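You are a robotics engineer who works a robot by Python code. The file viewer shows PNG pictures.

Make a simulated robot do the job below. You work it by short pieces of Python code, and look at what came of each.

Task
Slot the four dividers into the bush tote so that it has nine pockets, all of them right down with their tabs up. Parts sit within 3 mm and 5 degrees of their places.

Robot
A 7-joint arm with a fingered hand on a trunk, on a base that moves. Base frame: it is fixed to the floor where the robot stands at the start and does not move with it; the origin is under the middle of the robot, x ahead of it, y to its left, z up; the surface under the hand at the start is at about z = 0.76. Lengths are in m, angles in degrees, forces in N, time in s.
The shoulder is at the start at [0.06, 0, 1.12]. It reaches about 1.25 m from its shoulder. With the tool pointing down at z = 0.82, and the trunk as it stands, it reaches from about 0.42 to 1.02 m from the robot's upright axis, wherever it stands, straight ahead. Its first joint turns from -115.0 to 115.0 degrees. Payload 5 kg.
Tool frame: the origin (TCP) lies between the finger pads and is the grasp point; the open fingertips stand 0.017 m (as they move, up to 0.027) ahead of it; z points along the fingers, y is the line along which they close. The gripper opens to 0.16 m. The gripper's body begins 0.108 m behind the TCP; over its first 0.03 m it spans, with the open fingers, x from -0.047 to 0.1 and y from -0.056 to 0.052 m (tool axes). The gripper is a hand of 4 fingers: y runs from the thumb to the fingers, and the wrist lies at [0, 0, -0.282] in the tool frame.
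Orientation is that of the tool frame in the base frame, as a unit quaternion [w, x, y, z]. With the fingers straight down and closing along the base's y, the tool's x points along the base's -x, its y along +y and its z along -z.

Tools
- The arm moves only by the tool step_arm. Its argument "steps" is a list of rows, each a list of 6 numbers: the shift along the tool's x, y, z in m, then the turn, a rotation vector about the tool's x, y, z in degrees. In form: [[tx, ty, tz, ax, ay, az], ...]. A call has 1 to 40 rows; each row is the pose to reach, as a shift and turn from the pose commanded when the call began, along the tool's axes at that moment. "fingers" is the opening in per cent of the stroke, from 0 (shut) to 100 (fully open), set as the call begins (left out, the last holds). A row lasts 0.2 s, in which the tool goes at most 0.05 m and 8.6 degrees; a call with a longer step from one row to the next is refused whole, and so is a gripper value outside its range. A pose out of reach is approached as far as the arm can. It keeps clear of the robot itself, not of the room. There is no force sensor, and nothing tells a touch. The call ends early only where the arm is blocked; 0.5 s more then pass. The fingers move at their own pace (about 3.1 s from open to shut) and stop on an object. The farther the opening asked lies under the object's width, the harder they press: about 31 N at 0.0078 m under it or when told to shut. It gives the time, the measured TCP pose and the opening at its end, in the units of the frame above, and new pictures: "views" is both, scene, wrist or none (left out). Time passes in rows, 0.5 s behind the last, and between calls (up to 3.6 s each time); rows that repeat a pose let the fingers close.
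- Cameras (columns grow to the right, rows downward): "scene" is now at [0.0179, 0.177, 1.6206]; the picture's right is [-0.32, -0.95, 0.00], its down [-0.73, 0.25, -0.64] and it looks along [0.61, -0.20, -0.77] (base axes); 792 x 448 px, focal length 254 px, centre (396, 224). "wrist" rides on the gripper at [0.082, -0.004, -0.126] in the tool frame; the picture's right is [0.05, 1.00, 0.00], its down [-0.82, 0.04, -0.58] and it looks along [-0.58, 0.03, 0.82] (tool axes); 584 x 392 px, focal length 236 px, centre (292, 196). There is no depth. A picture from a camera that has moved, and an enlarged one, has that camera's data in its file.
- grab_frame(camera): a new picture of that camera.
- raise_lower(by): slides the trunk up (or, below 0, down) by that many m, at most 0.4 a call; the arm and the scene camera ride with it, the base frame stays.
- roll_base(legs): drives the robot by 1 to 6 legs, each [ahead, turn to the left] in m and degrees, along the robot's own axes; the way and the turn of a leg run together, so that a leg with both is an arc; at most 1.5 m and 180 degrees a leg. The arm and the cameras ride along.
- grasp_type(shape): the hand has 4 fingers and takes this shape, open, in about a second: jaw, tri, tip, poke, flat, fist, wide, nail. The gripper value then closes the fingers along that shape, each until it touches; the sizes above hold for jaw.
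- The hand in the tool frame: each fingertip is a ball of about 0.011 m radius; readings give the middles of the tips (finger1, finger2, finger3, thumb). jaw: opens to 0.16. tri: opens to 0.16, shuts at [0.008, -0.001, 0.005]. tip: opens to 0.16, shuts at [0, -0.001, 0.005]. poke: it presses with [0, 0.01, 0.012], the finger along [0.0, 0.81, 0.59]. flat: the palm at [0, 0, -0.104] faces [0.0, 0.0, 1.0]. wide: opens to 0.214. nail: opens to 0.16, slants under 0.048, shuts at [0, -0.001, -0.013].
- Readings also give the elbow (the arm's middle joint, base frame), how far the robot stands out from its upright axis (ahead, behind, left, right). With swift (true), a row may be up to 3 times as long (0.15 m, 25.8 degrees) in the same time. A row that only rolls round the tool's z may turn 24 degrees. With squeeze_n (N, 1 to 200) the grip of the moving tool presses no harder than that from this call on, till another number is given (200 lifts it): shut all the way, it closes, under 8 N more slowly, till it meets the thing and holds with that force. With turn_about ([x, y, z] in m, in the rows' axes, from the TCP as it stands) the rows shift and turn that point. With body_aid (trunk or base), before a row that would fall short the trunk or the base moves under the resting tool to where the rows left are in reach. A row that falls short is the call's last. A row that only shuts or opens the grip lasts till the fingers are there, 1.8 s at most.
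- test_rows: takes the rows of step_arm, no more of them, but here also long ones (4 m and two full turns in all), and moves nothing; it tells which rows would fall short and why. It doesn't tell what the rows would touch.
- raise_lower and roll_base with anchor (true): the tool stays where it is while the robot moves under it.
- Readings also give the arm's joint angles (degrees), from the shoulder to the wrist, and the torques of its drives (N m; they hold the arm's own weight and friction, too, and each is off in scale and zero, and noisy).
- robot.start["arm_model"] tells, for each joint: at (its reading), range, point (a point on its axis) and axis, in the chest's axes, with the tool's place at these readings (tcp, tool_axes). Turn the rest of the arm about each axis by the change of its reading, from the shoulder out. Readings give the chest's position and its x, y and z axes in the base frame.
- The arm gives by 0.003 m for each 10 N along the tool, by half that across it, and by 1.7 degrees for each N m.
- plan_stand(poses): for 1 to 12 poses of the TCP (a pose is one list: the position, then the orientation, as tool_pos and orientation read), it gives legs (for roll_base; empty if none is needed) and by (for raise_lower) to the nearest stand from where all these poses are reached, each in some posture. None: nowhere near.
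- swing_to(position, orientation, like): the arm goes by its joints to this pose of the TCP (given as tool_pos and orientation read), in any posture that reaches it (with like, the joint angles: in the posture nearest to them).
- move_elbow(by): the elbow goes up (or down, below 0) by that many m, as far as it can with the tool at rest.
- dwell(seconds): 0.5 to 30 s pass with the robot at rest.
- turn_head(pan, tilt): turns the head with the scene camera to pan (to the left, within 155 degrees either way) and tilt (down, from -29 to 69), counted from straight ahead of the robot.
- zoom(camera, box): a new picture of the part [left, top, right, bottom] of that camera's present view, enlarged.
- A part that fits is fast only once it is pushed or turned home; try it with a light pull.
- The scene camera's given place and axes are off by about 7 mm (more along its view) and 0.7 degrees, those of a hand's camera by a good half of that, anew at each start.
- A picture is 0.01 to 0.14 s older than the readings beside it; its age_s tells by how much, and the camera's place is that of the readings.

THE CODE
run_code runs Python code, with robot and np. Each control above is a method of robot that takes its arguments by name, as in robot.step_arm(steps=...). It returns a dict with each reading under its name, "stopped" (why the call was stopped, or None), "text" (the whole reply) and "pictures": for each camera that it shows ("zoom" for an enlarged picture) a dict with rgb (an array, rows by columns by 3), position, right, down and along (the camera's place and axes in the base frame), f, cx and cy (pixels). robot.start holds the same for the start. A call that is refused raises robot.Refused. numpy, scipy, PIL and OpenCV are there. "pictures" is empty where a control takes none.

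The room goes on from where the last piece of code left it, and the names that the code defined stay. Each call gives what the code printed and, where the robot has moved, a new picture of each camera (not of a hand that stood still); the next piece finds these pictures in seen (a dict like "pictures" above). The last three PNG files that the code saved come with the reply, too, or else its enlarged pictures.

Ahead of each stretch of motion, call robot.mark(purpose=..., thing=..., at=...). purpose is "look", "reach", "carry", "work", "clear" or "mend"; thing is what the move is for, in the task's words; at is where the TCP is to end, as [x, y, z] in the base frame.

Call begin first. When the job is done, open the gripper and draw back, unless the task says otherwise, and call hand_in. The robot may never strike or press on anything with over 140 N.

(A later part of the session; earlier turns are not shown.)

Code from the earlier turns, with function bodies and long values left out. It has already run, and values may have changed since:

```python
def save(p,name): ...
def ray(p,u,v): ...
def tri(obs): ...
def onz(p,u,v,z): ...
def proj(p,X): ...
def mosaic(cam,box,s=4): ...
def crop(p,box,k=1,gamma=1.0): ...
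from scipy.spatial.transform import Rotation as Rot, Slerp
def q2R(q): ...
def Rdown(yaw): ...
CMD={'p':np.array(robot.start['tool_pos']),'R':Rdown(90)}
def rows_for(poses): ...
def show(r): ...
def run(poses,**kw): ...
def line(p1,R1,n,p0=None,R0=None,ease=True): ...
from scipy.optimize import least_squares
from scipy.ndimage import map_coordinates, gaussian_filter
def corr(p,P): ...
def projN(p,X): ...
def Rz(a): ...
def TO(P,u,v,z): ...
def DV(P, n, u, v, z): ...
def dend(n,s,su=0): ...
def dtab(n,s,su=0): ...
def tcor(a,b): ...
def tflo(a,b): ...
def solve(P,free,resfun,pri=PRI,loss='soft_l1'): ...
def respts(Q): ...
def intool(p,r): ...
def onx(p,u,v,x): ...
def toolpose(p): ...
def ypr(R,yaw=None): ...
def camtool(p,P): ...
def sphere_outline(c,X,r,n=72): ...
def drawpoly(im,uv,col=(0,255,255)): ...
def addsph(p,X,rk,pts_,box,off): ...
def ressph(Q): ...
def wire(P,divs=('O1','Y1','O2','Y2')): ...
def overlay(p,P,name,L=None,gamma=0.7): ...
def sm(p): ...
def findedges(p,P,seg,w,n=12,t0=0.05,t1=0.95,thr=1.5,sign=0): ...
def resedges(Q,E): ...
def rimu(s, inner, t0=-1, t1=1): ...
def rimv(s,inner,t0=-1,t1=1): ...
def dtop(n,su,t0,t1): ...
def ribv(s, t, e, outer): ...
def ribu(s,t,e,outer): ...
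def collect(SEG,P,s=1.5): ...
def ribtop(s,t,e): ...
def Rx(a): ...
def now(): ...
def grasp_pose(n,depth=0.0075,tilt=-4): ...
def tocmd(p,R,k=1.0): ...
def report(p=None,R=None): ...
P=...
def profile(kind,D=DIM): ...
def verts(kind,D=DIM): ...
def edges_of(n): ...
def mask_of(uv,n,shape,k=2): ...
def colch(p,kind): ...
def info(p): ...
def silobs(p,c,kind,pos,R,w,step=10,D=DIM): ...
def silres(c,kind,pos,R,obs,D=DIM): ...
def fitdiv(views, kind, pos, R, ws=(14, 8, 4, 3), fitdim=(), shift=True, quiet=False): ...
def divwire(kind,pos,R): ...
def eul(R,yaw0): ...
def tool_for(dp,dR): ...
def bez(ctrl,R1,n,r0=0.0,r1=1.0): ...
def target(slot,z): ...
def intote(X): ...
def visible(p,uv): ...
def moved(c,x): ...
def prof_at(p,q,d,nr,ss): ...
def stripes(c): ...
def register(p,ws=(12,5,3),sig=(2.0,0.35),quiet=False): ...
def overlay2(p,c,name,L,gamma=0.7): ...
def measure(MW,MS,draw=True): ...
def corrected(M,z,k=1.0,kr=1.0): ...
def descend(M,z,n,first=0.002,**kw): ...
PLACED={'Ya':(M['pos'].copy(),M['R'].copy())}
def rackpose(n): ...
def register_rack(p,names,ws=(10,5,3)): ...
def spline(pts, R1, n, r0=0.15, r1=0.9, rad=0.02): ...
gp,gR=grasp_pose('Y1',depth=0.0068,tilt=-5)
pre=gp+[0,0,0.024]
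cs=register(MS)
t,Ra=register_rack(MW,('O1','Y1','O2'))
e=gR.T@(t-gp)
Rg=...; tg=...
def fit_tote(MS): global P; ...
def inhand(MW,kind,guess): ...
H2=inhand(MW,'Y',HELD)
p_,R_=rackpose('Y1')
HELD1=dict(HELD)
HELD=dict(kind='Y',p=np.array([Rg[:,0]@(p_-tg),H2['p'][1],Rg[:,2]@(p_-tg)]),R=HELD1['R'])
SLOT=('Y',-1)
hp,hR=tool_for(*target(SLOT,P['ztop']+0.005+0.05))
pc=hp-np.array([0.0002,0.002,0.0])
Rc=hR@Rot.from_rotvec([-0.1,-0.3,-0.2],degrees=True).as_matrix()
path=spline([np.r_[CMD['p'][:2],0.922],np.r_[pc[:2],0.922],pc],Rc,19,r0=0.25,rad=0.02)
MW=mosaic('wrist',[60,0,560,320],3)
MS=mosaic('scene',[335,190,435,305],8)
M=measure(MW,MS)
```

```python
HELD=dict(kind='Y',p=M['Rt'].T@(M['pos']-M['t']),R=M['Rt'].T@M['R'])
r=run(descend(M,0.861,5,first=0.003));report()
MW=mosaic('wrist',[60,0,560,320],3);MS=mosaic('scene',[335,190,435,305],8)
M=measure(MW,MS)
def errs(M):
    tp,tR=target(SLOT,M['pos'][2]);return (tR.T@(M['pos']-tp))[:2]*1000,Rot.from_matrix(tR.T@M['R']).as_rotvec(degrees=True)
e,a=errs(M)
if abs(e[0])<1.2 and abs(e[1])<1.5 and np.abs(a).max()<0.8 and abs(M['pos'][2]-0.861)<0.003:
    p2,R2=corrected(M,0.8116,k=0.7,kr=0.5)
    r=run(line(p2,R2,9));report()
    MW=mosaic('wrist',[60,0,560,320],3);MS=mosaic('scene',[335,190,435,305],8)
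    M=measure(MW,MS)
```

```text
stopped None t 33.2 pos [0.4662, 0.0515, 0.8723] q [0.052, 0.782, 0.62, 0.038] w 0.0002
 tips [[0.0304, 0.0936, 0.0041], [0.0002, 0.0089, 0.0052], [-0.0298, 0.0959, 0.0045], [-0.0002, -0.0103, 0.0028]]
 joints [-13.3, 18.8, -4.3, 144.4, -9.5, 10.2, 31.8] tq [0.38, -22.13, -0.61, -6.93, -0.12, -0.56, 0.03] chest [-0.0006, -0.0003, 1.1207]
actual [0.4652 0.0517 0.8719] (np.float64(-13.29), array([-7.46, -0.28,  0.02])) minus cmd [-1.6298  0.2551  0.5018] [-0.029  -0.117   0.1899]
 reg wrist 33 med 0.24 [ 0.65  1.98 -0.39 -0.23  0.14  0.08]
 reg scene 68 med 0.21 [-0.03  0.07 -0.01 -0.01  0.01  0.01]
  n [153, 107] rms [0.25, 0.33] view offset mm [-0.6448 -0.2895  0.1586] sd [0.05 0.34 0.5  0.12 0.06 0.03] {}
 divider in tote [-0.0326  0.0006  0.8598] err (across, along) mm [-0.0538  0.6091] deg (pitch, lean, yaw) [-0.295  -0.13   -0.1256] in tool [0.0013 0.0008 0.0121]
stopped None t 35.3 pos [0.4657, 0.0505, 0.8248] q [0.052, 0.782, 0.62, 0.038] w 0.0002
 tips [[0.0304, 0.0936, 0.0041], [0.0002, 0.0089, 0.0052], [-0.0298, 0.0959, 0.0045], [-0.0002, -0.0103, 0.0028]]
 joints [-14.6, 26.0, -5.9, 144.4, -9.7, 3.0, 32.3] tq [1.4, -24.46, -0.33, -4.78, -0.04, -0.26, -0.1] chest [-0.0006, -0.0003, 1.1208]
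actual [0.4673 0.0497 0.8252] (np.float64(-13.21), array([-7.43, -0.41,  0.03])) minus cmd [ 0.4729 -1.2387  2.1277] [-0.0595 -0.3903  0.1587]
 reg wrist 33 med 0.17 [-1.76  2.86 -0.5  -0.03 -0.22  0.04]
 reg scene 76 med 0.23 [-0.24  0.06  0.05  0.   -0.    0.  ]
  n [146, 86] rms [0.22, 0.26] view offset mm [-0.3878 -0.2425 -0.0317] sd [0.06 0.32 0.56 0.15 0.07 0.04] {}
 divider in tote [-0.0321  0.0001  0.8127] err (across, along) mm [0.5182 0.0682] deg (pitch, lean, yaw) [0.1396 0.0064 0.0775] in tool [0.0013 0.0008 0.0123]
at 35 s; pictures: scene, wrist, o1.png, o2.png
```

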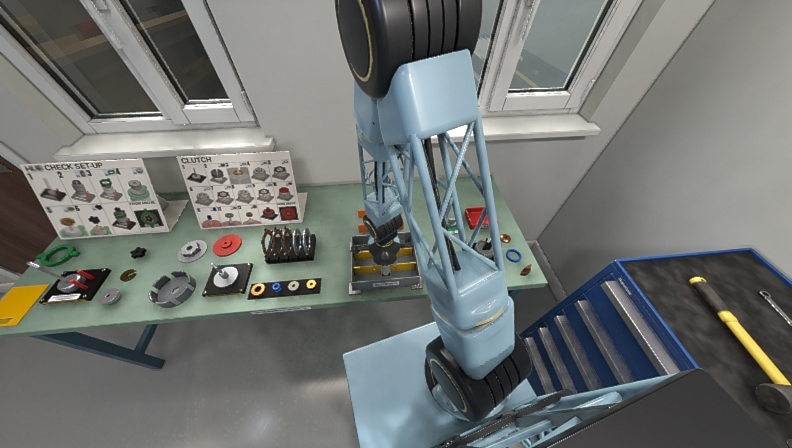

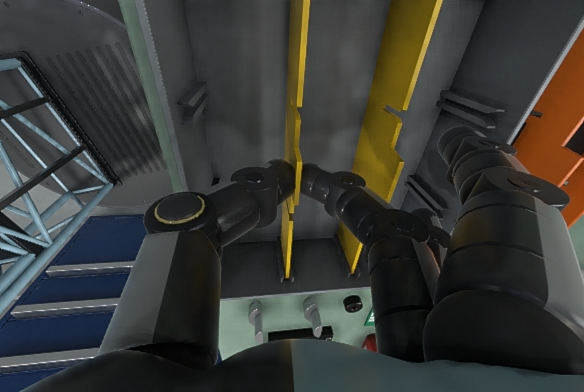

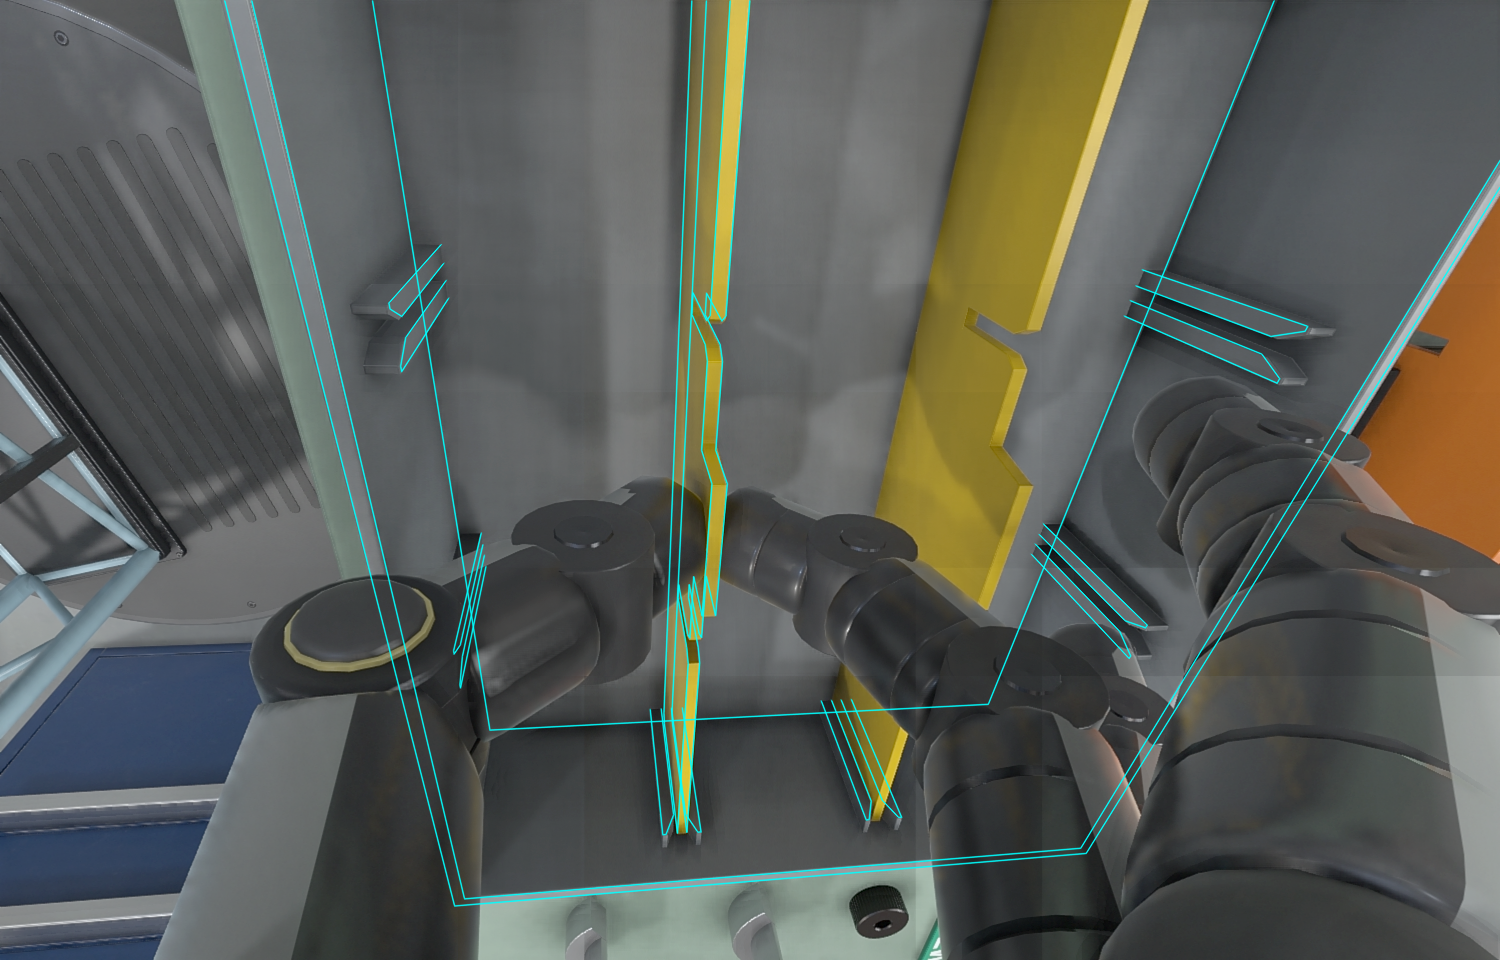

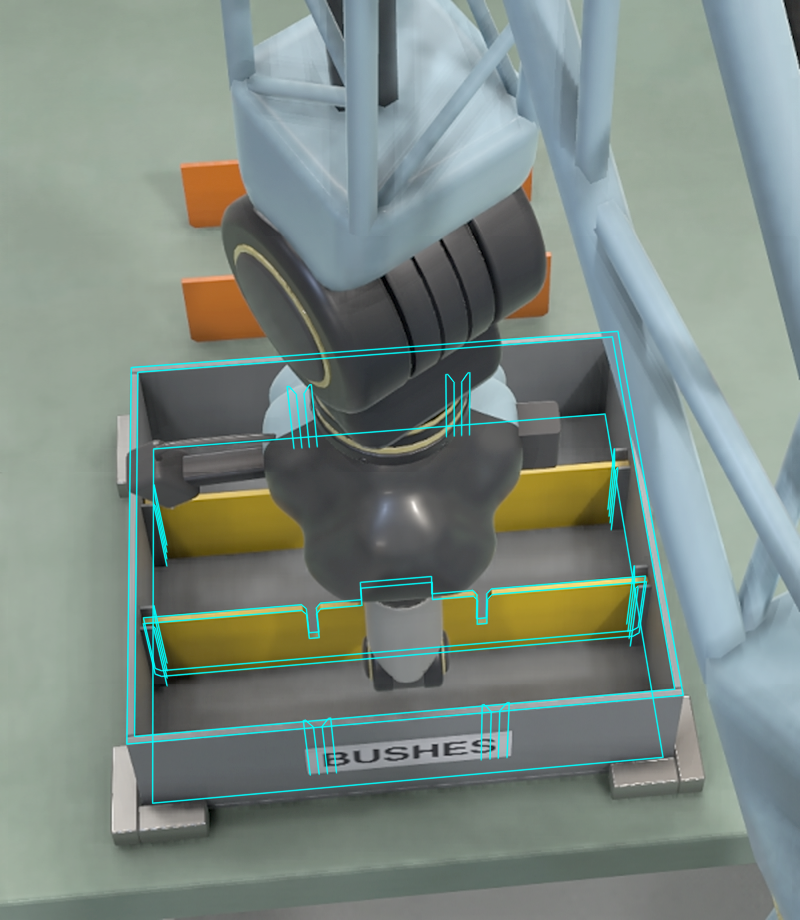

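```python
PLACED['Yb']=(M['pos'].copy(),M['R'].copy())
robot.mark(purpose='clear',thing='second yellow divider',at=[float(v) for v in CMD['p']+[0,0,0.04]])
r=run([(CMD['p'],CMD['R'])],fingers=9)
assert r['width']>0.01
gp,gR=grasp_pose('O2',depth=0.0075,tilt=-5);pre=gp+[0,0,0.025]
robot.mark(purpose='reach',thing='first orange divider',at=[float(v) for v in gp])
pc=pre-np.array([-0.0003,-0.0003,0.0007]);Rc=gR@Rot.from_rotvec([-0.2,0.2,0.1],degrees=True).as_matrix()
path=spline([np.r_[CMD['p'][:2],0.878],np.r_[pc[:2],0.878],pc],Rc,16,rad=0.021)
print(np.array([p for p,_ in path]))
r=run(path);report(pre,gR)
MW=mosaic('wrist',[0,0,430,300],3)
t,Ra=register_rack(MW,('O1','O2'));print('err mm',gR.T@(t-pre)*1000,Rot.from_matrix(gR.T@Ra).as_rotvec(degrees=True))
MS=mosaic('scene',[335,190,435,305],8);fit_tote(MS);cs=register(MS)
overlay2(MS,cs,'o2.png',divwire('Y',*PLACED['Ya'])+divwire('Y',*PLACED['Yb']))
```

```text
stopped None t 37.0 pos [0.4667, 0.0512, 0.8249] q [0.053, 0.782, 0.62, 0.039] w 0.0166
 tips [[0.0303, 0.1251, -0.0145], [-0.0007, 0.0183, 0.0057], [-0.0304, 0.124, -0.0141], [-0.0008, -0.0205, 0.0034]]
 joints [-14.7, 26.1, -6.0, 144.4, -9.7, 2.8, 32.3] tq [1.55, -24.58, -0.55, -5.35, -0.05, -0.3, -0.09] chest [-0.0006, -0.0003, 1.1207]
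[[ 0.4668  0.0509  0.8313]
 [ 0.4668  0.0509  0.8446]
 [ 0.4678  0.0507  0.8623]
 [ 0.4843  0.0471  0.8744]
 [ 0.508   0.0419  0.8778]
 [ 0.5341  0.0362  0.878 ]
 [ 0.5617  0.0301  0.878 ]
 [ 0.59    0.0239  0.878 ]
 [ 0.6183  0.0177  0.878 ]
 [ 0.6459  0.0117  0.878 ]
 [ 0.672   0.006   0.878 ]
 [ 0.696   0.0007  0.8778]
 [ 0.7169 -0.0039  0.8755]
 [ 0.7328 -0.0074  0.8688]
 [ 0.7387 -0.0087  0.8574]
 [ 0.7388 -0.0087  0.8493]]
stopped None t 40.7 pos [0.7402, -0.0112, 0.8502] q [0.036, 0.783, 0.621, 0.03] w 0.0166
 tips [[0.0298, 0.1242, -0.0141], [-0.0007, 0.0183, 0.0057], [-0.0302, 0.1241, -0.0149], [-0.0008, -0.0205, 0.0034]]
 joints [2.3, 39.4, 2.4, 104.9, -5.2, 30.5, 17.0] tq [1.38, -38.19, 0.8, -11.08, -0.1, -0.38, -0.08] chest [-0.0007, -0.0004, 1.1207]
actual [ 0.7397 -0.0106  0.8483] (np.float64(-13.14), array([-5.34, -0.08,  0.  ])) minus cmd [ 0.9189 -1.9167 -0.9485] [-0.1447 -0.2916  0.011 ]
  error in tool axes mm [-1.3004  1.4023  1.7774] deg [-0.3444 -0.0917  0.1117]
 reg rack {'O1': 95, 'O2': 138} 0.27 [ 1.35  0.36 -0.17 -0.09  0.65 -0.04]
err mm [-1.1646  1.254   1.7799] [ 0.2656 -0.3256  0.1255]
 tote moved [ 0.19 -0.03  0.  ]
 reg scene 103 med 0.24 [-0.12 -0.15 -0.04  0.01 -0.01  0.  ]
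at 41 s; pictures: scene, wrist, o1.png, o2.png
```

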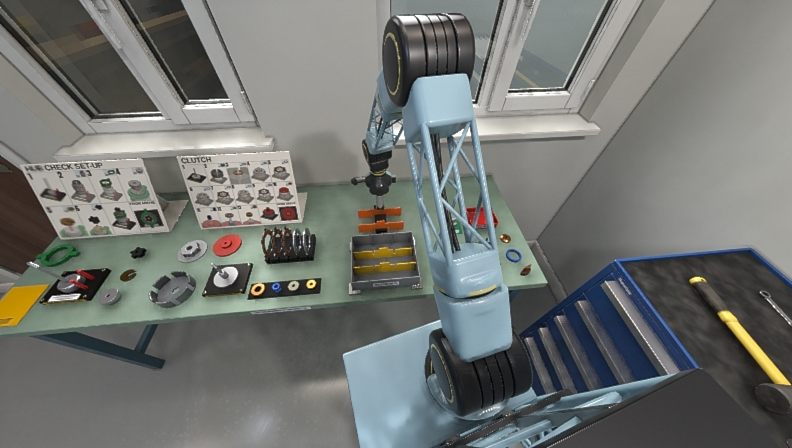

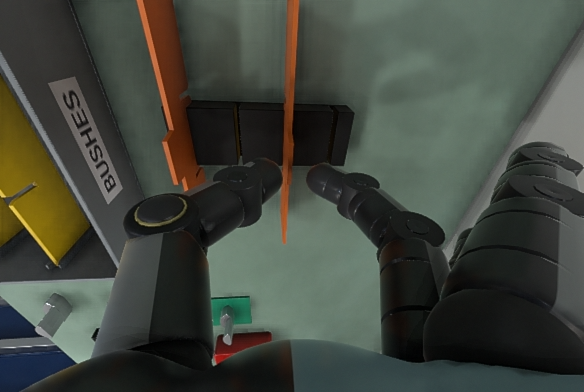

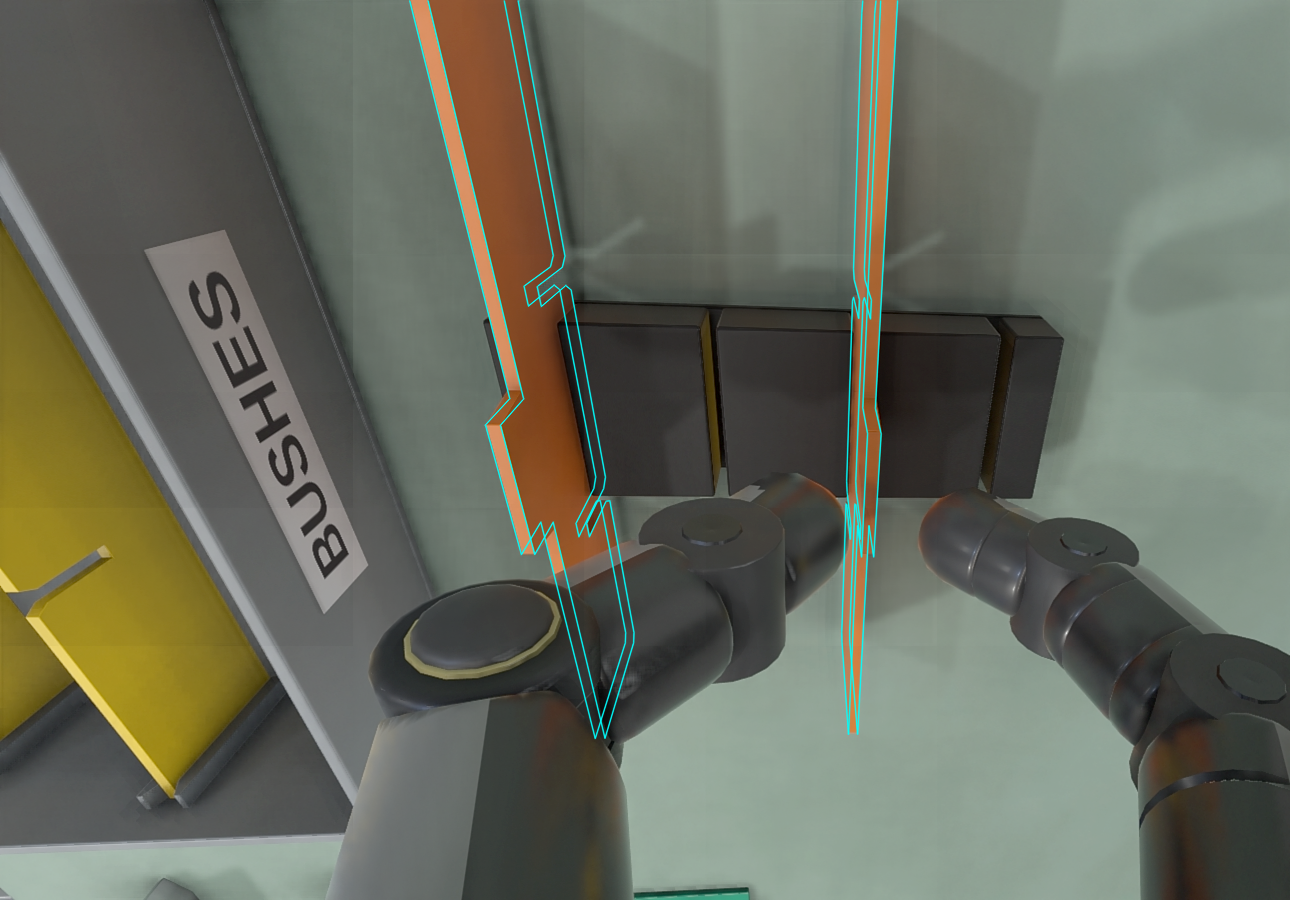

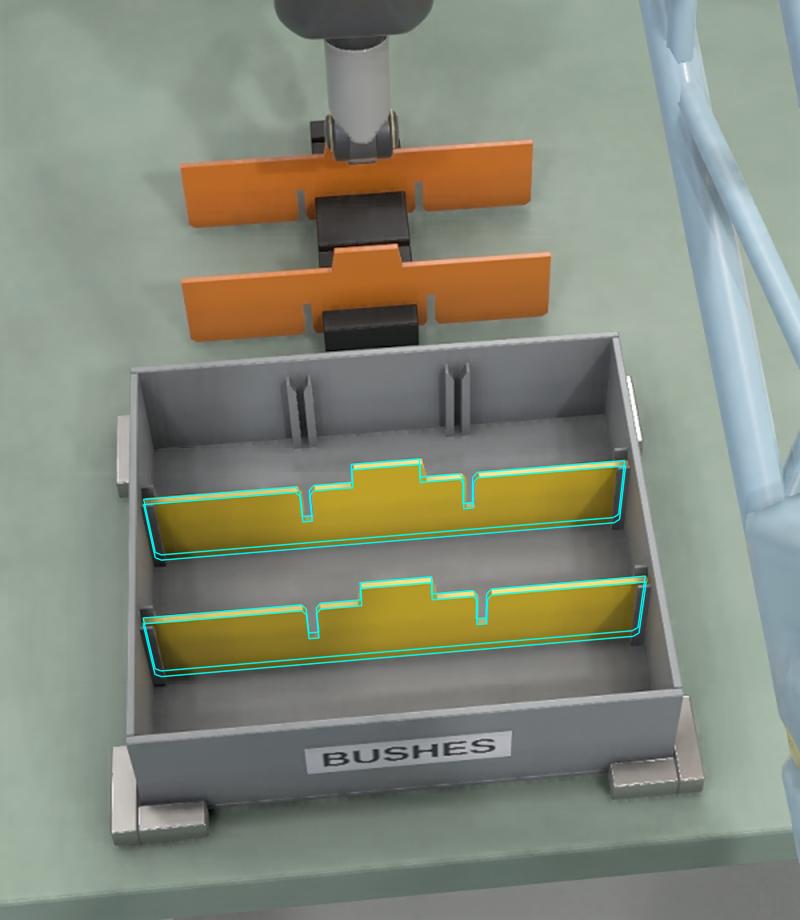

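```python
def fit_placed(views,kind,slot,z=0.8122,sig=(0.5,3,1.5,0.5,0.7,0.3)):
    tp,tR=target(slot,z);x=np.zeros(6);sig=np.array(sig)
    un=lambda x:(tp+tR@x[:3]*1e-3,tR@Rot.from_rotvec(x[3:],degrees=True).as_matrix())
    for w in(8,4,3):
        ob=[silobs(p,c,kind,*un(x),w) for p,c in views]
        res=lambda x:np.concatenate([silres(c,kind,*un(x),o) for (p,c),o in zip(views,ob)])
        x=least_squares(lambda x:np.r_[res(x)/1.0,x/sig],x,loss='soft_l1').x
    print(' ',slot,[len(o) for o in ob],'across, along, up mm / deg',x.round(2),'med',np.median(np.abs(res(x))).round(2));return un(x)
PLACED['Ya']=fit_placed([(MS,cs)],'Y',('Y',1));PLACED['Yb']=fit_placed([(MS,cs)],'Y',('Y',-1))
pc=CMD['p']+(gp-t)*np.array([0.8,0.8,1])
r=run(line(pc,CMD['R'],4))
MW=mosaic('wrist',[130,0,430,300],3)
t,Ra=register_rack(MW,('O1','O2'));e=gR.T@(t-gp);print('err mm',e*1000,Rot.from_matrix(gR.T@Ra).as_rotvec(degrees=True))
if abs(e[1])<0.0017 and abs(e[0])<0.003 and abs(e[2])<0.002:
    r=run([(CMD['p'],CMD['R'])],fingers=0)
    MW=mosaic('wrist',[130,0,430,300],3);MS=mosaic('scene',[335,190,435,305],8)
    tg,Rg=register_rack(MW,('O1',))
    H2=inhand(MW,'O',HELD)
    p_,R_=rackpose('O2');print('from rack',Rg.T@(p_-tg), Ra.T@(p_-t))
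```

```text
('Y', 1) [105] across, along, up mm / deg [-0.12 -0.81 -0.23 -0.02  0.26 -0.01] med 0.24
  ('Y', -1) [108] across, along, up mm / deg [ 0.02 -0.41  0.87  0.07  0.2   0.02] med 0.25
stopped None t 41.9 pos [0.7403, -0.0093, 0.8263] q [0.036, 0.783, 0.621, 0.03] w 0.0166
 tips [[0.0298, 0.1242, -0.0141], [-0.0007, 0.0183, 0.0057], [-0.0302, 0.1241, -0.0149], [-0.0008, -0.0205, 0.0034]]
 joints [1.9, 41.3, 2.1, 105.0, -5.2, 28.5, 17.2] tq [1.44, -38.92, 1.28, -11.32, -0.03, -0.2, -0.07] chest [-0.0004, -0.0003, 1.1207]
 reg rack {'O1': 76, 'O2': 144} 0.34 [ 0.55  0.54 -0.3  -0.11  0.67 -0.07]
err mm [ 0.4205  0.6428 -0.851 ] [ 0.2215 -0.2446  0.1284]
stopped None t 43.6 pos [0.7402, -0.0093, 0.8266] q [0.036, 0.783, 0.621, 0.03] w 0.0
 tips [[0.0291, 0.1133, -0.0045], [-0.0004, 0.0076, 0.0067], [-0.03, 0.1125, -0.0053], [-0.0001, -0.0106, 0.003]]
 joints [1.9, 41.3, 2.1, 105.0, -5.3, 28.5, 17.2] tq [1.36, -38.08, 1.0, -10.46, -0.02, -0.22, 0.0] chest [-0.0005, -0.0003, 1.1207]
 reg rack {'O1': 79} 0.27 [ 1.41  0.4   0.19 -0.01  0.86 -0.11]
  n [132] rms [0.2] view offset mm [0. 0. 0.] sd [1.   0.06 1.41 0.42 0.12 0.06] {}
 in hand [ 0.0004 -0.0005  0.013 ] [-0.1187 -0.5585  0.3271]
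from rack [-0.0006 -0.0014  0.0142] [-0.0004 -0.001   0.0136]
at 44 s; pictures: scene, wrist, o1.png
```

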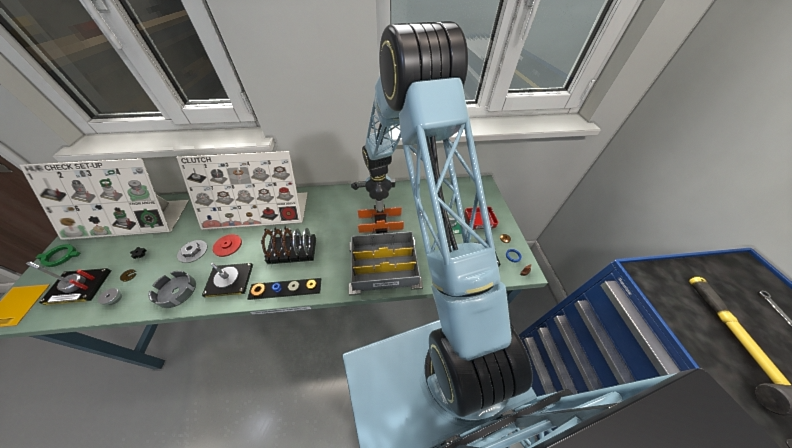

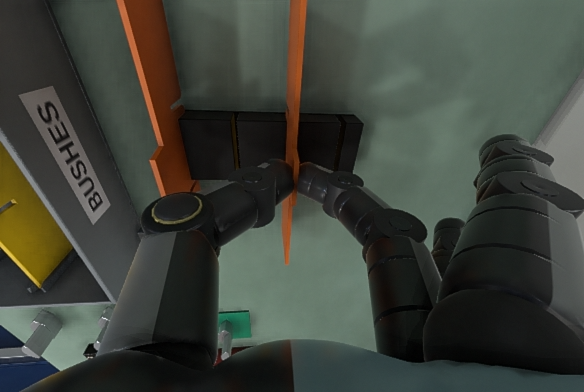

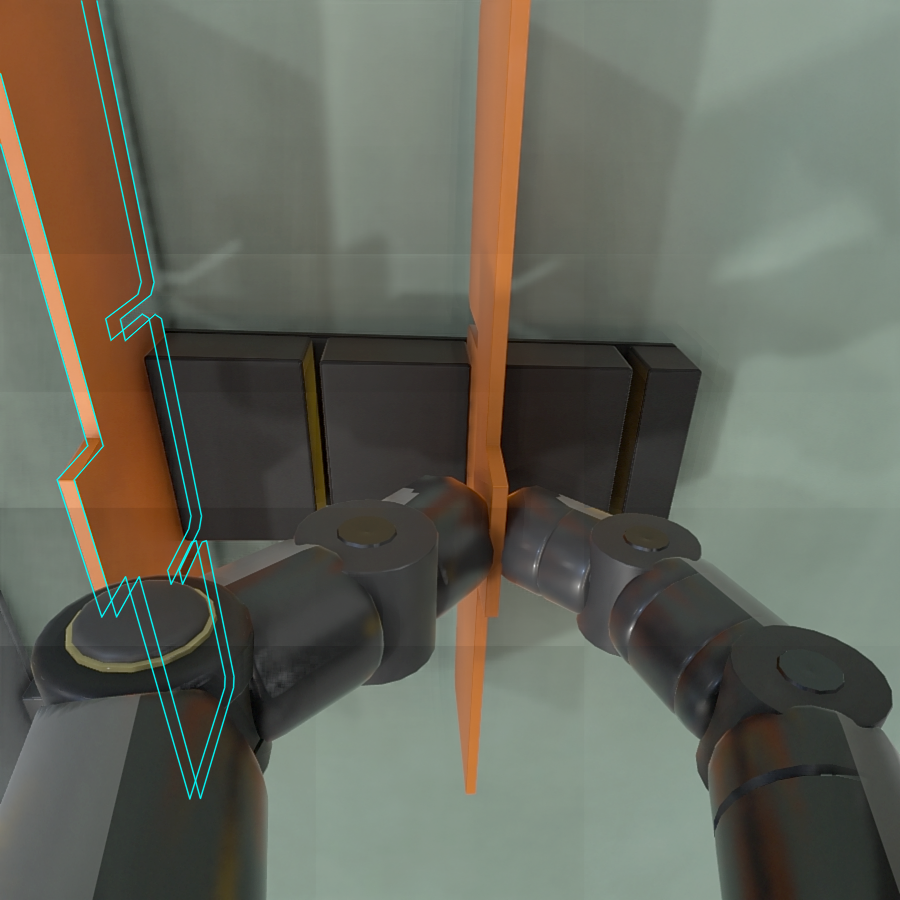

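```python
HELD=dict(kind='O',p=np.array([0.0002,H2['p'][1],0.0122]),R=H2['R'])
SLOT=('O',-1,90)
hp,hR=tool_for(*target(SLOT,P['ztop']+0.006+0.05));print(hp,ypr(hR))
robot.mark(purpose='carry',thing='first orange divider',at=[float(v) for v in hp-[0,0,0.072]])
pc=hp-np.array([-0.0005,0.0018,0.0003]);Rc=hR
path=spline([np.r_[CMD['p'][:2],0.925],np.r_[pc[:2],0.925],pc],Rc,22,r0=0.225,r1=0.92,rad=0.02)
print(np.array([np.r_[p,ypr(R)[0]] for p,R in path]))
tt=robot.test_rows(steps=rows_for(path+[(pc-[0,0,0.072],Rc)]))['text'];print(tt)
assert 'every row is in reach' in tt
r=run(path);report(hp,hR)
MW=mosaic('wrist',[20,0,560,320],3);MS=mosaic('scene',[335,190,435,305],8)
M=measure(MW,MS)
```

```text
[0.4911 0.0067 0.8961] (np.float64(76.76), array([-6.57, -0.07,  0.  ]))
[[  0.7379  -0.0075   0.8315 -13.13  ]
 [  0.7379  -0.0075   0.8401 -13.13  ]
 [  0.7379  -0.0075   0.8514 -13.13  ]
 [  0.7379  -0.0075   0.865  -13.13  ]
 [  0.7379  -0.0075   0.8807 -13.13  ]
 [  0.7379  -0.0075   0.8983 -13.13  ]
 [  0.7328  -0.0072   0.9157  -8.73  ]
 [  0.7142  -0.0063   0.9231  -1.33  ]
 [  0.6933  -0.0053   0.9249   6.4   ]
 [  0.6716  -0.0042   0.925   14.35  ]
 [  0.6496  -0.003    0.925   22.41  ]
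 [  0.6277  -0.0019   0.925   30.48  ]
 [  0.606   -0.0008   0.925   38.43  ]
 [  0.585    0.0002   0.925   46.17  ]
 [  0.5648   0.0012   0.925   53.59  ]
 [  0.5458   0.0022   0.925   60.57  ]
 [  0.5283   0.0031   0.9246  67.    ]
 [  0.5127   0.0039   0.9225  72.77  ]
 [  0.5      0.0045   0.918   76.76  ]
 [  0.4925   0.0049   0.9099  76.76  ]
 [  0.4916   0.0049   0.9014  76.76  ]
 [  0.4916   0.0049   0.8958  76.76  ]]
every row is in reach
fingertips at the last pose, as now bent (base frame): [[0.489, 0.12, 0.843], [0.494, 0.013, 0.82], [0.547, 0.105, 0.843], [0.49, -0.006, 0.821]]
stopped None t 48.5 pos [0.4914, 0.0053, 0.8971] q [0.007, 0.118, 0.991, 0.057] w 0.0
 tips [[0.0308, 0.0981, 0.004], [-0.0004, 0.0076, 0.0067], [-0.0297, 0.0939, 0.0039], [-0.0001, -0.0106, 0.003]]
 joints [35.2, 21.9, 35.3, 137.9, -15.4, 23.3, -64.4] tq [0.5, -22.21, 3.41, -8.14, -0.11, -0.15, 0.11] chest [-0.0006, -0.0003, 1.1208]
actual [0.4899 0.0046 0.8965] (np.float64(76.38), array([-6.53, -0.07,  0.  ])) minus cmd [-1.7111 -0.3496  0.6595] [ 0.0422 -0.045   0.3835]
  error in tool axes mm [ 0.6861 -2.3131 -0.629 ] deg [ 0.0422 -0.045   0.3835]
 reg wrist 32 med 0.2 [-0.77 -2.17  0.39  0.77 -0.03  0.  ]
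 reg scene 80 med 0.22 [-0.06 -0.13 -0.03  0.   -0.    0.02]
  n [128, 57] rms [0.24, 0.3] view offset mm [-0.0703  0.3478 -0.1132] sd [0.6  0.07 0.8  0.27 0.08 0.04] {}
 divider in tote [-0.0004 -0.0416  0.8826] err (across, along) mm [-2.5167  0.3775] deg (pitch, lean, yaw) [-0.006   0.013  -0.5139] in tool [-0.0007 -0.0004  0.0143]
at 48 s; pictures: scene, wrist, o1.png, o2.png
```

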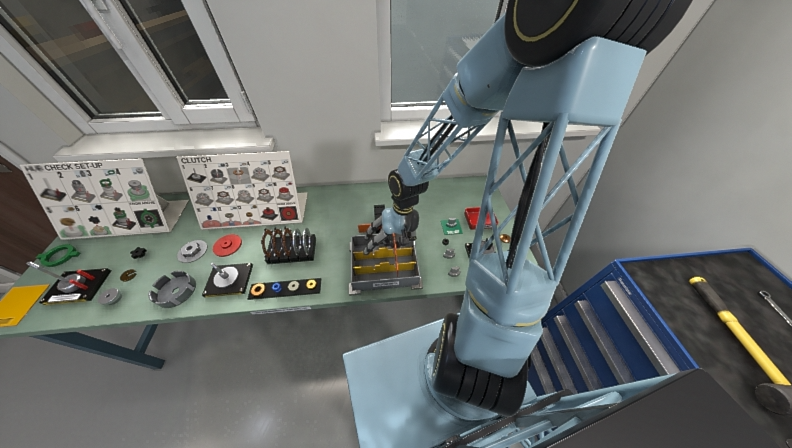

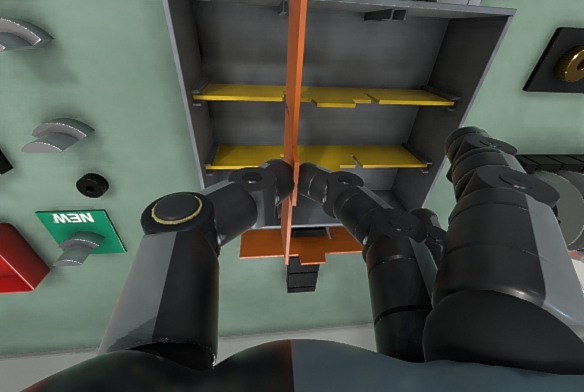

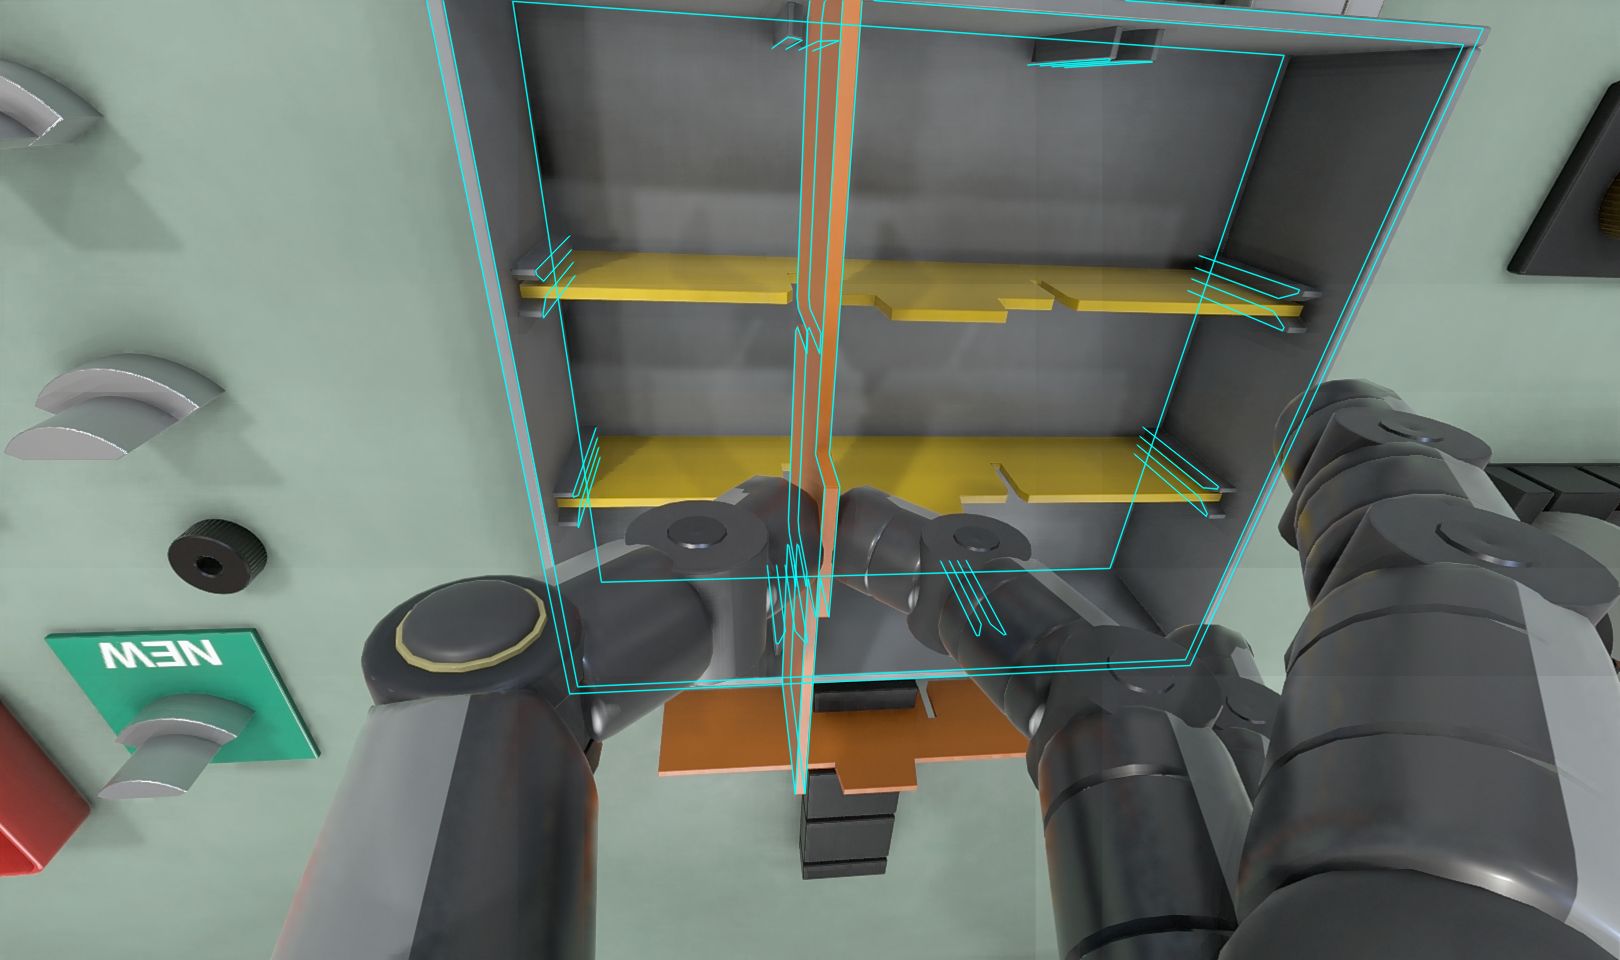

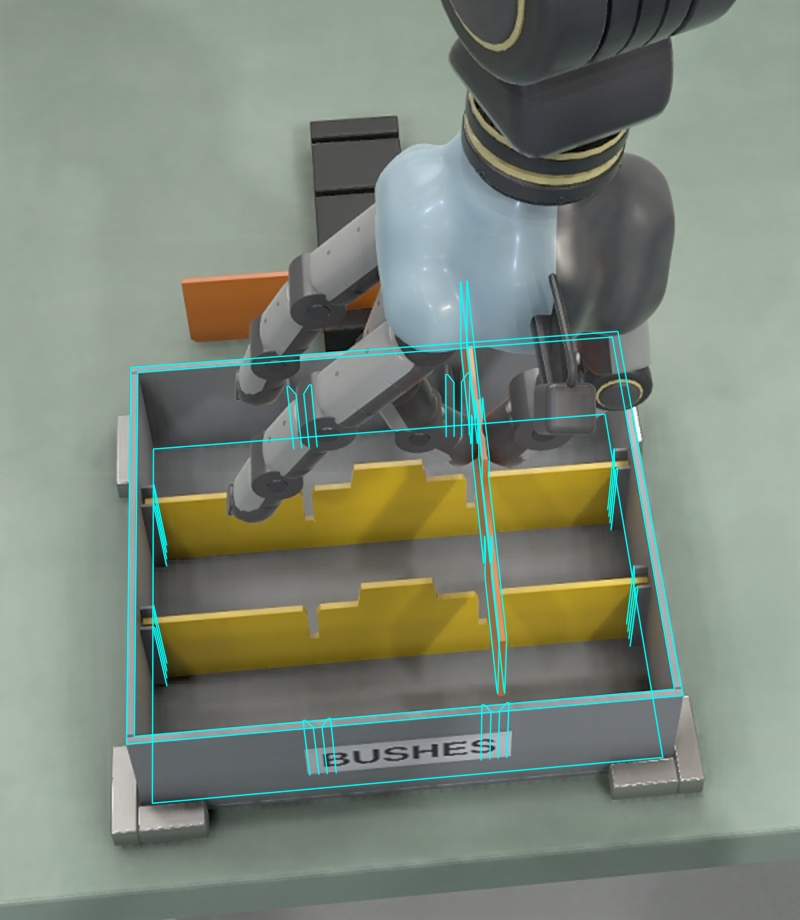

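```python
def stripeobs(p,c,w,dens=2):
    ob=[]
    for ea,eb,sg,n in stripes(c):
        if sg<0 and len(REFS)>=2 and abs(intote(ea[0])[1])>0.1: continue
        for t in np.linspace(0.04,0.96,n*dens):
            A=ea[0]+(ea[1]-ea[0])*t;B=eb[0]+(eb[1]-eb[0])*t;dA=(ea[1]-ea[0])*0.01
            if (A-c['position'])@c['along']<0.03: continue
            a,b,a2=projN(c,[A,B,A+dA]);q=(a+b)/2
            if not visible(p,q): continue
            d=(a2-a)/np.linalg.norm(a2-a);nr=np.array([-d[1],d[0]]);hw=abs((b-a)@nr)/2
            if hw<1.2: continue
            sh=np.arange(-w,w+.01,0.25);f=lambda o:prof_at(p,q,d,nr,sh+o)
            g1=sg*(f(-hw+1)-f(-hw-1));g2=sg*(f(hw-1)-f(hw+1))
            sc=np.sqrt(np.maximum(g1,0)*np.maximum(g2,0));i=sc.argmax()
            if sc[i]>(2.0 if sg>0 else 1.2) and 0<i<len(sh)-1: ob.append(((A+B)/2,q+sh[i]*nr,nr))
    return ob
REFS=[('Y',)+PLACED['Ya'],('Y',)+PLACED['Yb']]
def chan(p,kind):
    a=p['rgb'].astype(float);R_,G_,B_=a[...,0],a[...,1],a[...,2]
    sat=np.maximum(R_-B_,0);h=(G_-B_)/np.maximum(R_-B_,12)
    return sat*np.clip((h-0.52)/0.15,0,1) if kind=='Y' else sat*np.clip((0.67-h)/0.15,0,1)
def colch(p,kind):
    key='c'+kind
    if key not in p: p[key]=gaussian_filter(chan(p,kind),0.8)
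    return p[key]
def register(p,ws=(14,7,4,3),sig=(2.0,0.35),quiet=False):
    c0=corr(p,P);x=np.zeros(6);refs=REFS
    if p['cam']=='scene': sig=(0.7,0.06);ws=(4,3);refs=[]
    for w in ws:
        c=moved(c0,x);ob=stripeobs(p,c,w);so=[silobs(p,c,k,a,b,w,step=20) for k,a,b in refs]
        X=np.array([o[0] for o in ob]);Q=np.array([o[1] for o in ob]);N=np.array([o[2] for o in ob])
        r1=lambda x:((projN(moved(c0,x),X)-Q)*N).sum(1)
        r2=lambda x:np.concatenate([np.zeros(0)]+[silres(moved(c0,x),k,a,b,o) for (k,a,b),o in zip(refs,so)])
        x=least_squares(lambda x:np.r_[r1(x)/0.8,r2(x)/2.0,x[:3]/sig[0],x[3:]/sig[1]],x,loss='cauchy' if w<6 else 'soft_l1').x
    if not quiet: print(' reg',p['cam'],len(ob),[len(o) for o in so],'med',np.median(np.abs(r1(x))).round(2),np.median(np.abs(r2(x))).round(2) if refs else '',x.round(2))
    return moved(c0,x)
for p in(MW,MS):
    for k in('cY','cO'): p.pop(k,None)
M=measure(MW,MS)
L=wire(P,())+divwire('O',M['pos'],M['R'])+sum([divwire(*q) for q in REFS],[])
overlay2(MW,M['cw'],'o1.png',L)
q=crop(MS,[400,320,600,740],3);cq=dict(M['cs'],f=q['f'],cx=q['cx'],cy=q['cy']);overlay2(q,cq,'o2.png',divwire('O',M['pos'],M['R']));save(q,'o3.png')
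```

```text
reg wrist 66 [49, 68] med 0.23 0.51 [-1.33 -0.81 -0.02  0.38 -0.18  0.02]
 reg scene 161 [] med 0.24  [-0.22 -0.12 -0.06  0.   -0.01  0.02]
  n [130, 63] rms [0.25, 0.15] view offset mm [ 0.0037  0.205  -0.039 ] sd [0.64 0.07 0.82 0.27 0.07 0.04] {}
 divider in tote [-0.0013 -0.0413  0.8831] err (across, along) mm [-2.2634  1.281 ] deg (pitch, lean, yaw) [-0.1536  0.2393 -0.4765] in tool [-0.0001 -0.0005  0.0136]
at 48 s; pictures: o1.png, o2.png, o3.png
```

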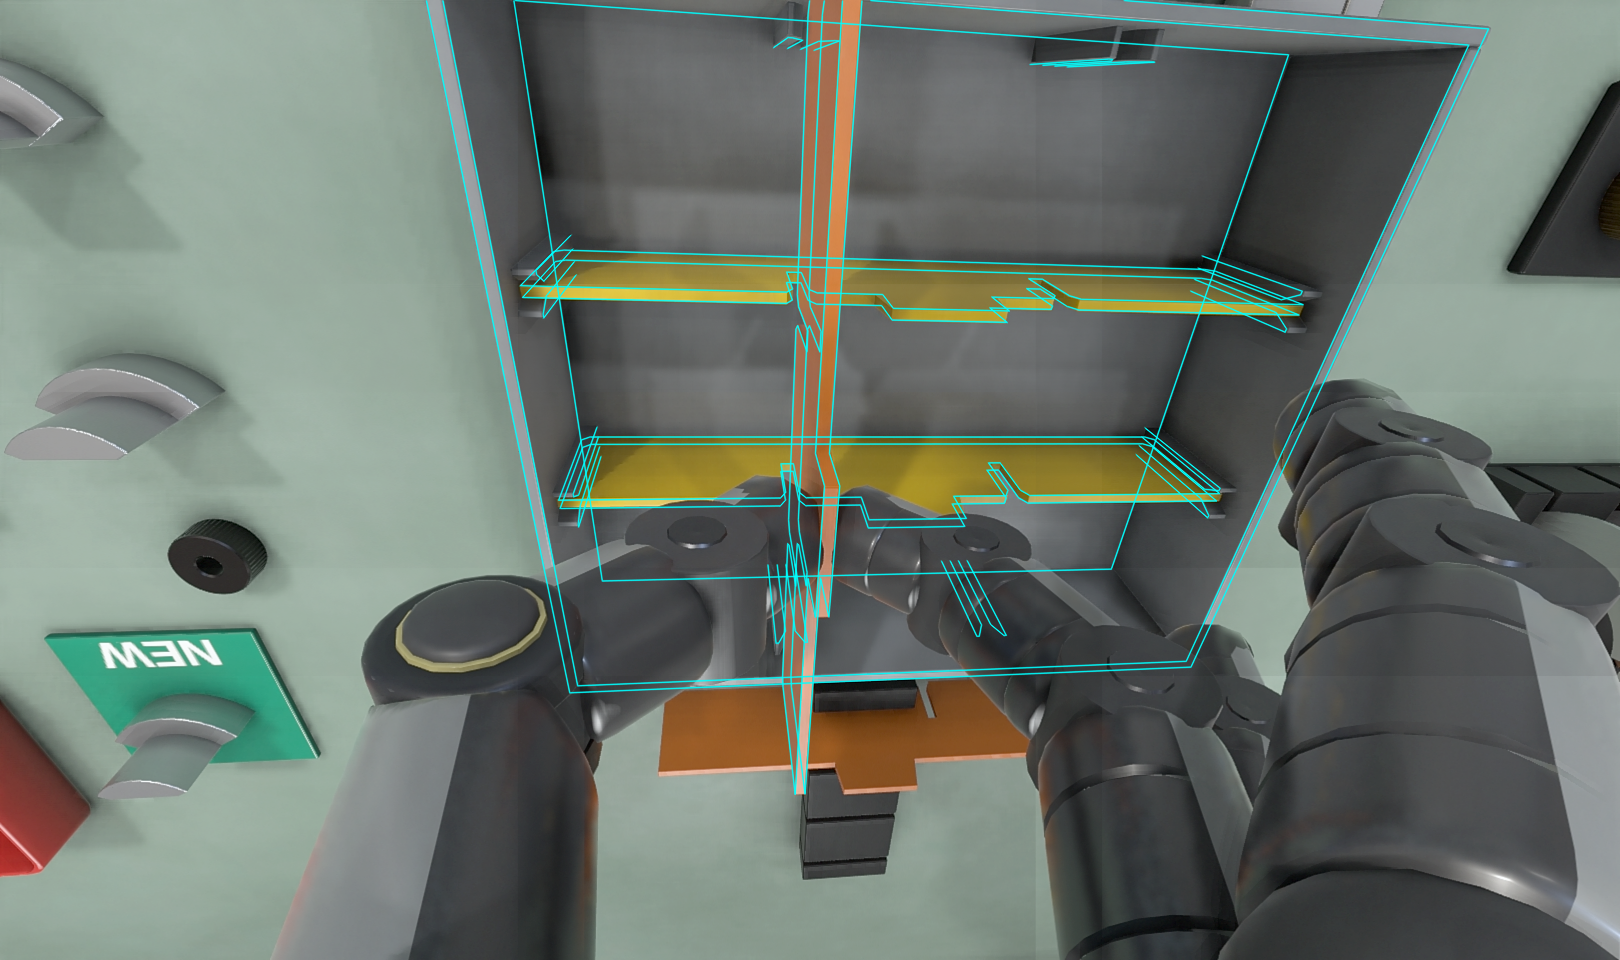

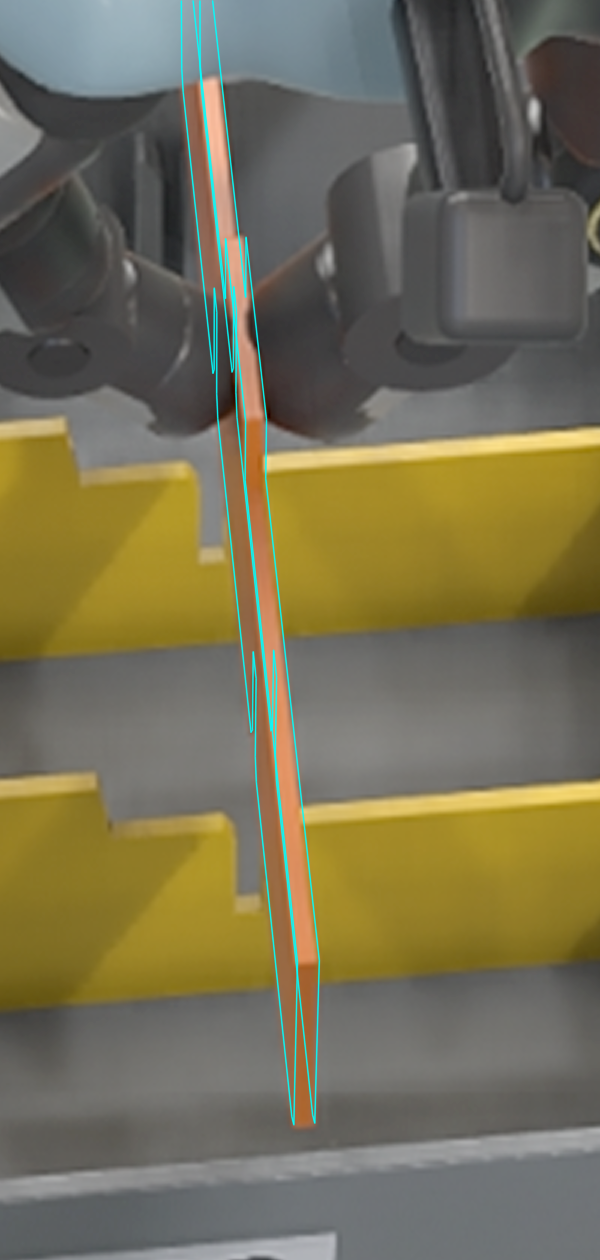

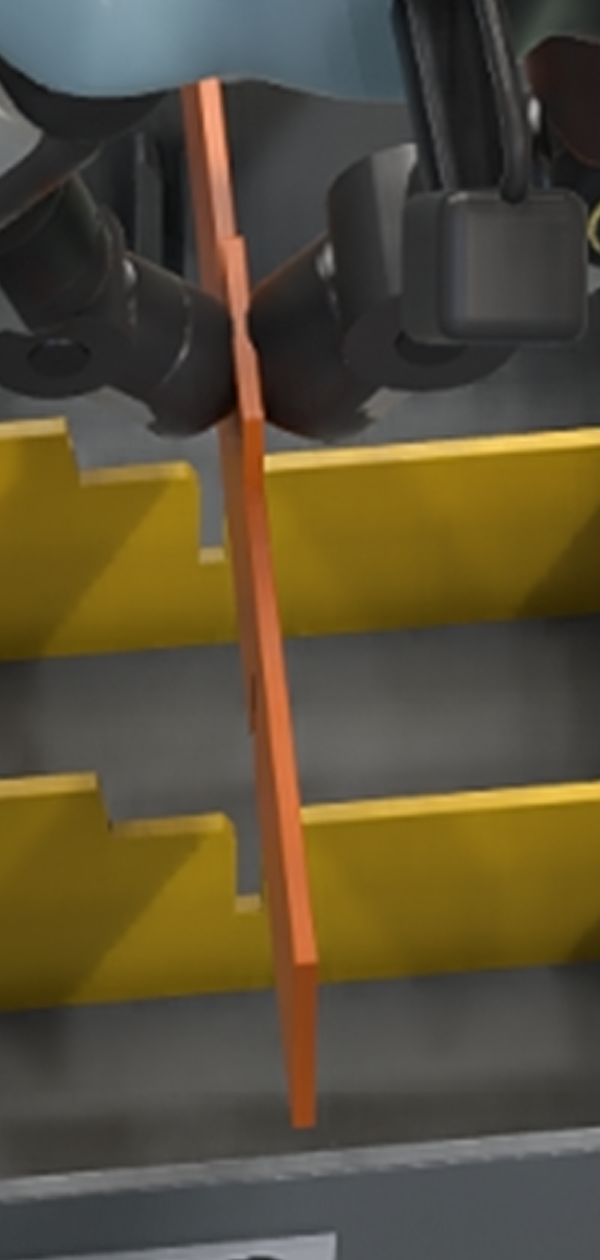

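```python
HELD=dict(kind='O',p=M['Rt'].T@(M['pos']-M['t']),R=M['Rt'].T@M['R'])
r=run(descend(M,0.862,5,first=0.002));report()
MW=mosaic('wrist',[0,0,584,320],3);MS=mosaic('scene',[335,190,435,305],8)
M=measure(MW,MS)
```

```text
stopped None t 50.1 pos [0.4926, 0.0062, 0.8752] q [0.007, 0.112, 0.992, 0.06] w 0.0
 tips [[0.0308, 0.0981, 0.004], [-0.0004, 0.0076, 0.0067], [-0.0297, 0.0939, 0.0039], [-0.0001, -0.0106, 0.003]]
 joints [32.9, 24.7, 32.8, 137.9, -17.8, 20.6, -63.3] tq [0.78, -24.4, 3.89, -8.06, 0.01, -0.34, 0.06] chest [-0.0006, -0.0004, 1.1208]
actual [0.4925 0.006  0.8741] (np.float64(77.15), array([-6.95, -0.04,  0.  ])) minus cmd [-0.9286 -0.7621 -0.5794] [-0.1476 -0.1404  0.0699]
 reg wrist 53 [47, 76] med 0.22 0.49 [-1.21  0.15  1.45  0.17 -0.12 -0.03]
 reg scene 153 [] med 0.23  [-0.2  -0.06  0.01 -0.01 -0.01  0.02]
  n [133, 58] rms [0.25, 0.26] view offset mm [-0.0099  0.0695 -0.0098] sd [0.82 0.07 1.12 0.35 0.09 0.05] {}
 divider in tote [ 0.     -0.039   0.8632] err (across, along) mm [ 0.0119 -0.0479] deg (pitch, lean, yaw) [ 0.453  -0.0289  0.2885] in tool [ 0.0006 -0.0005  0.0125]
at 50 s; pictures: scene, wrist, o1.png, o2.png
```

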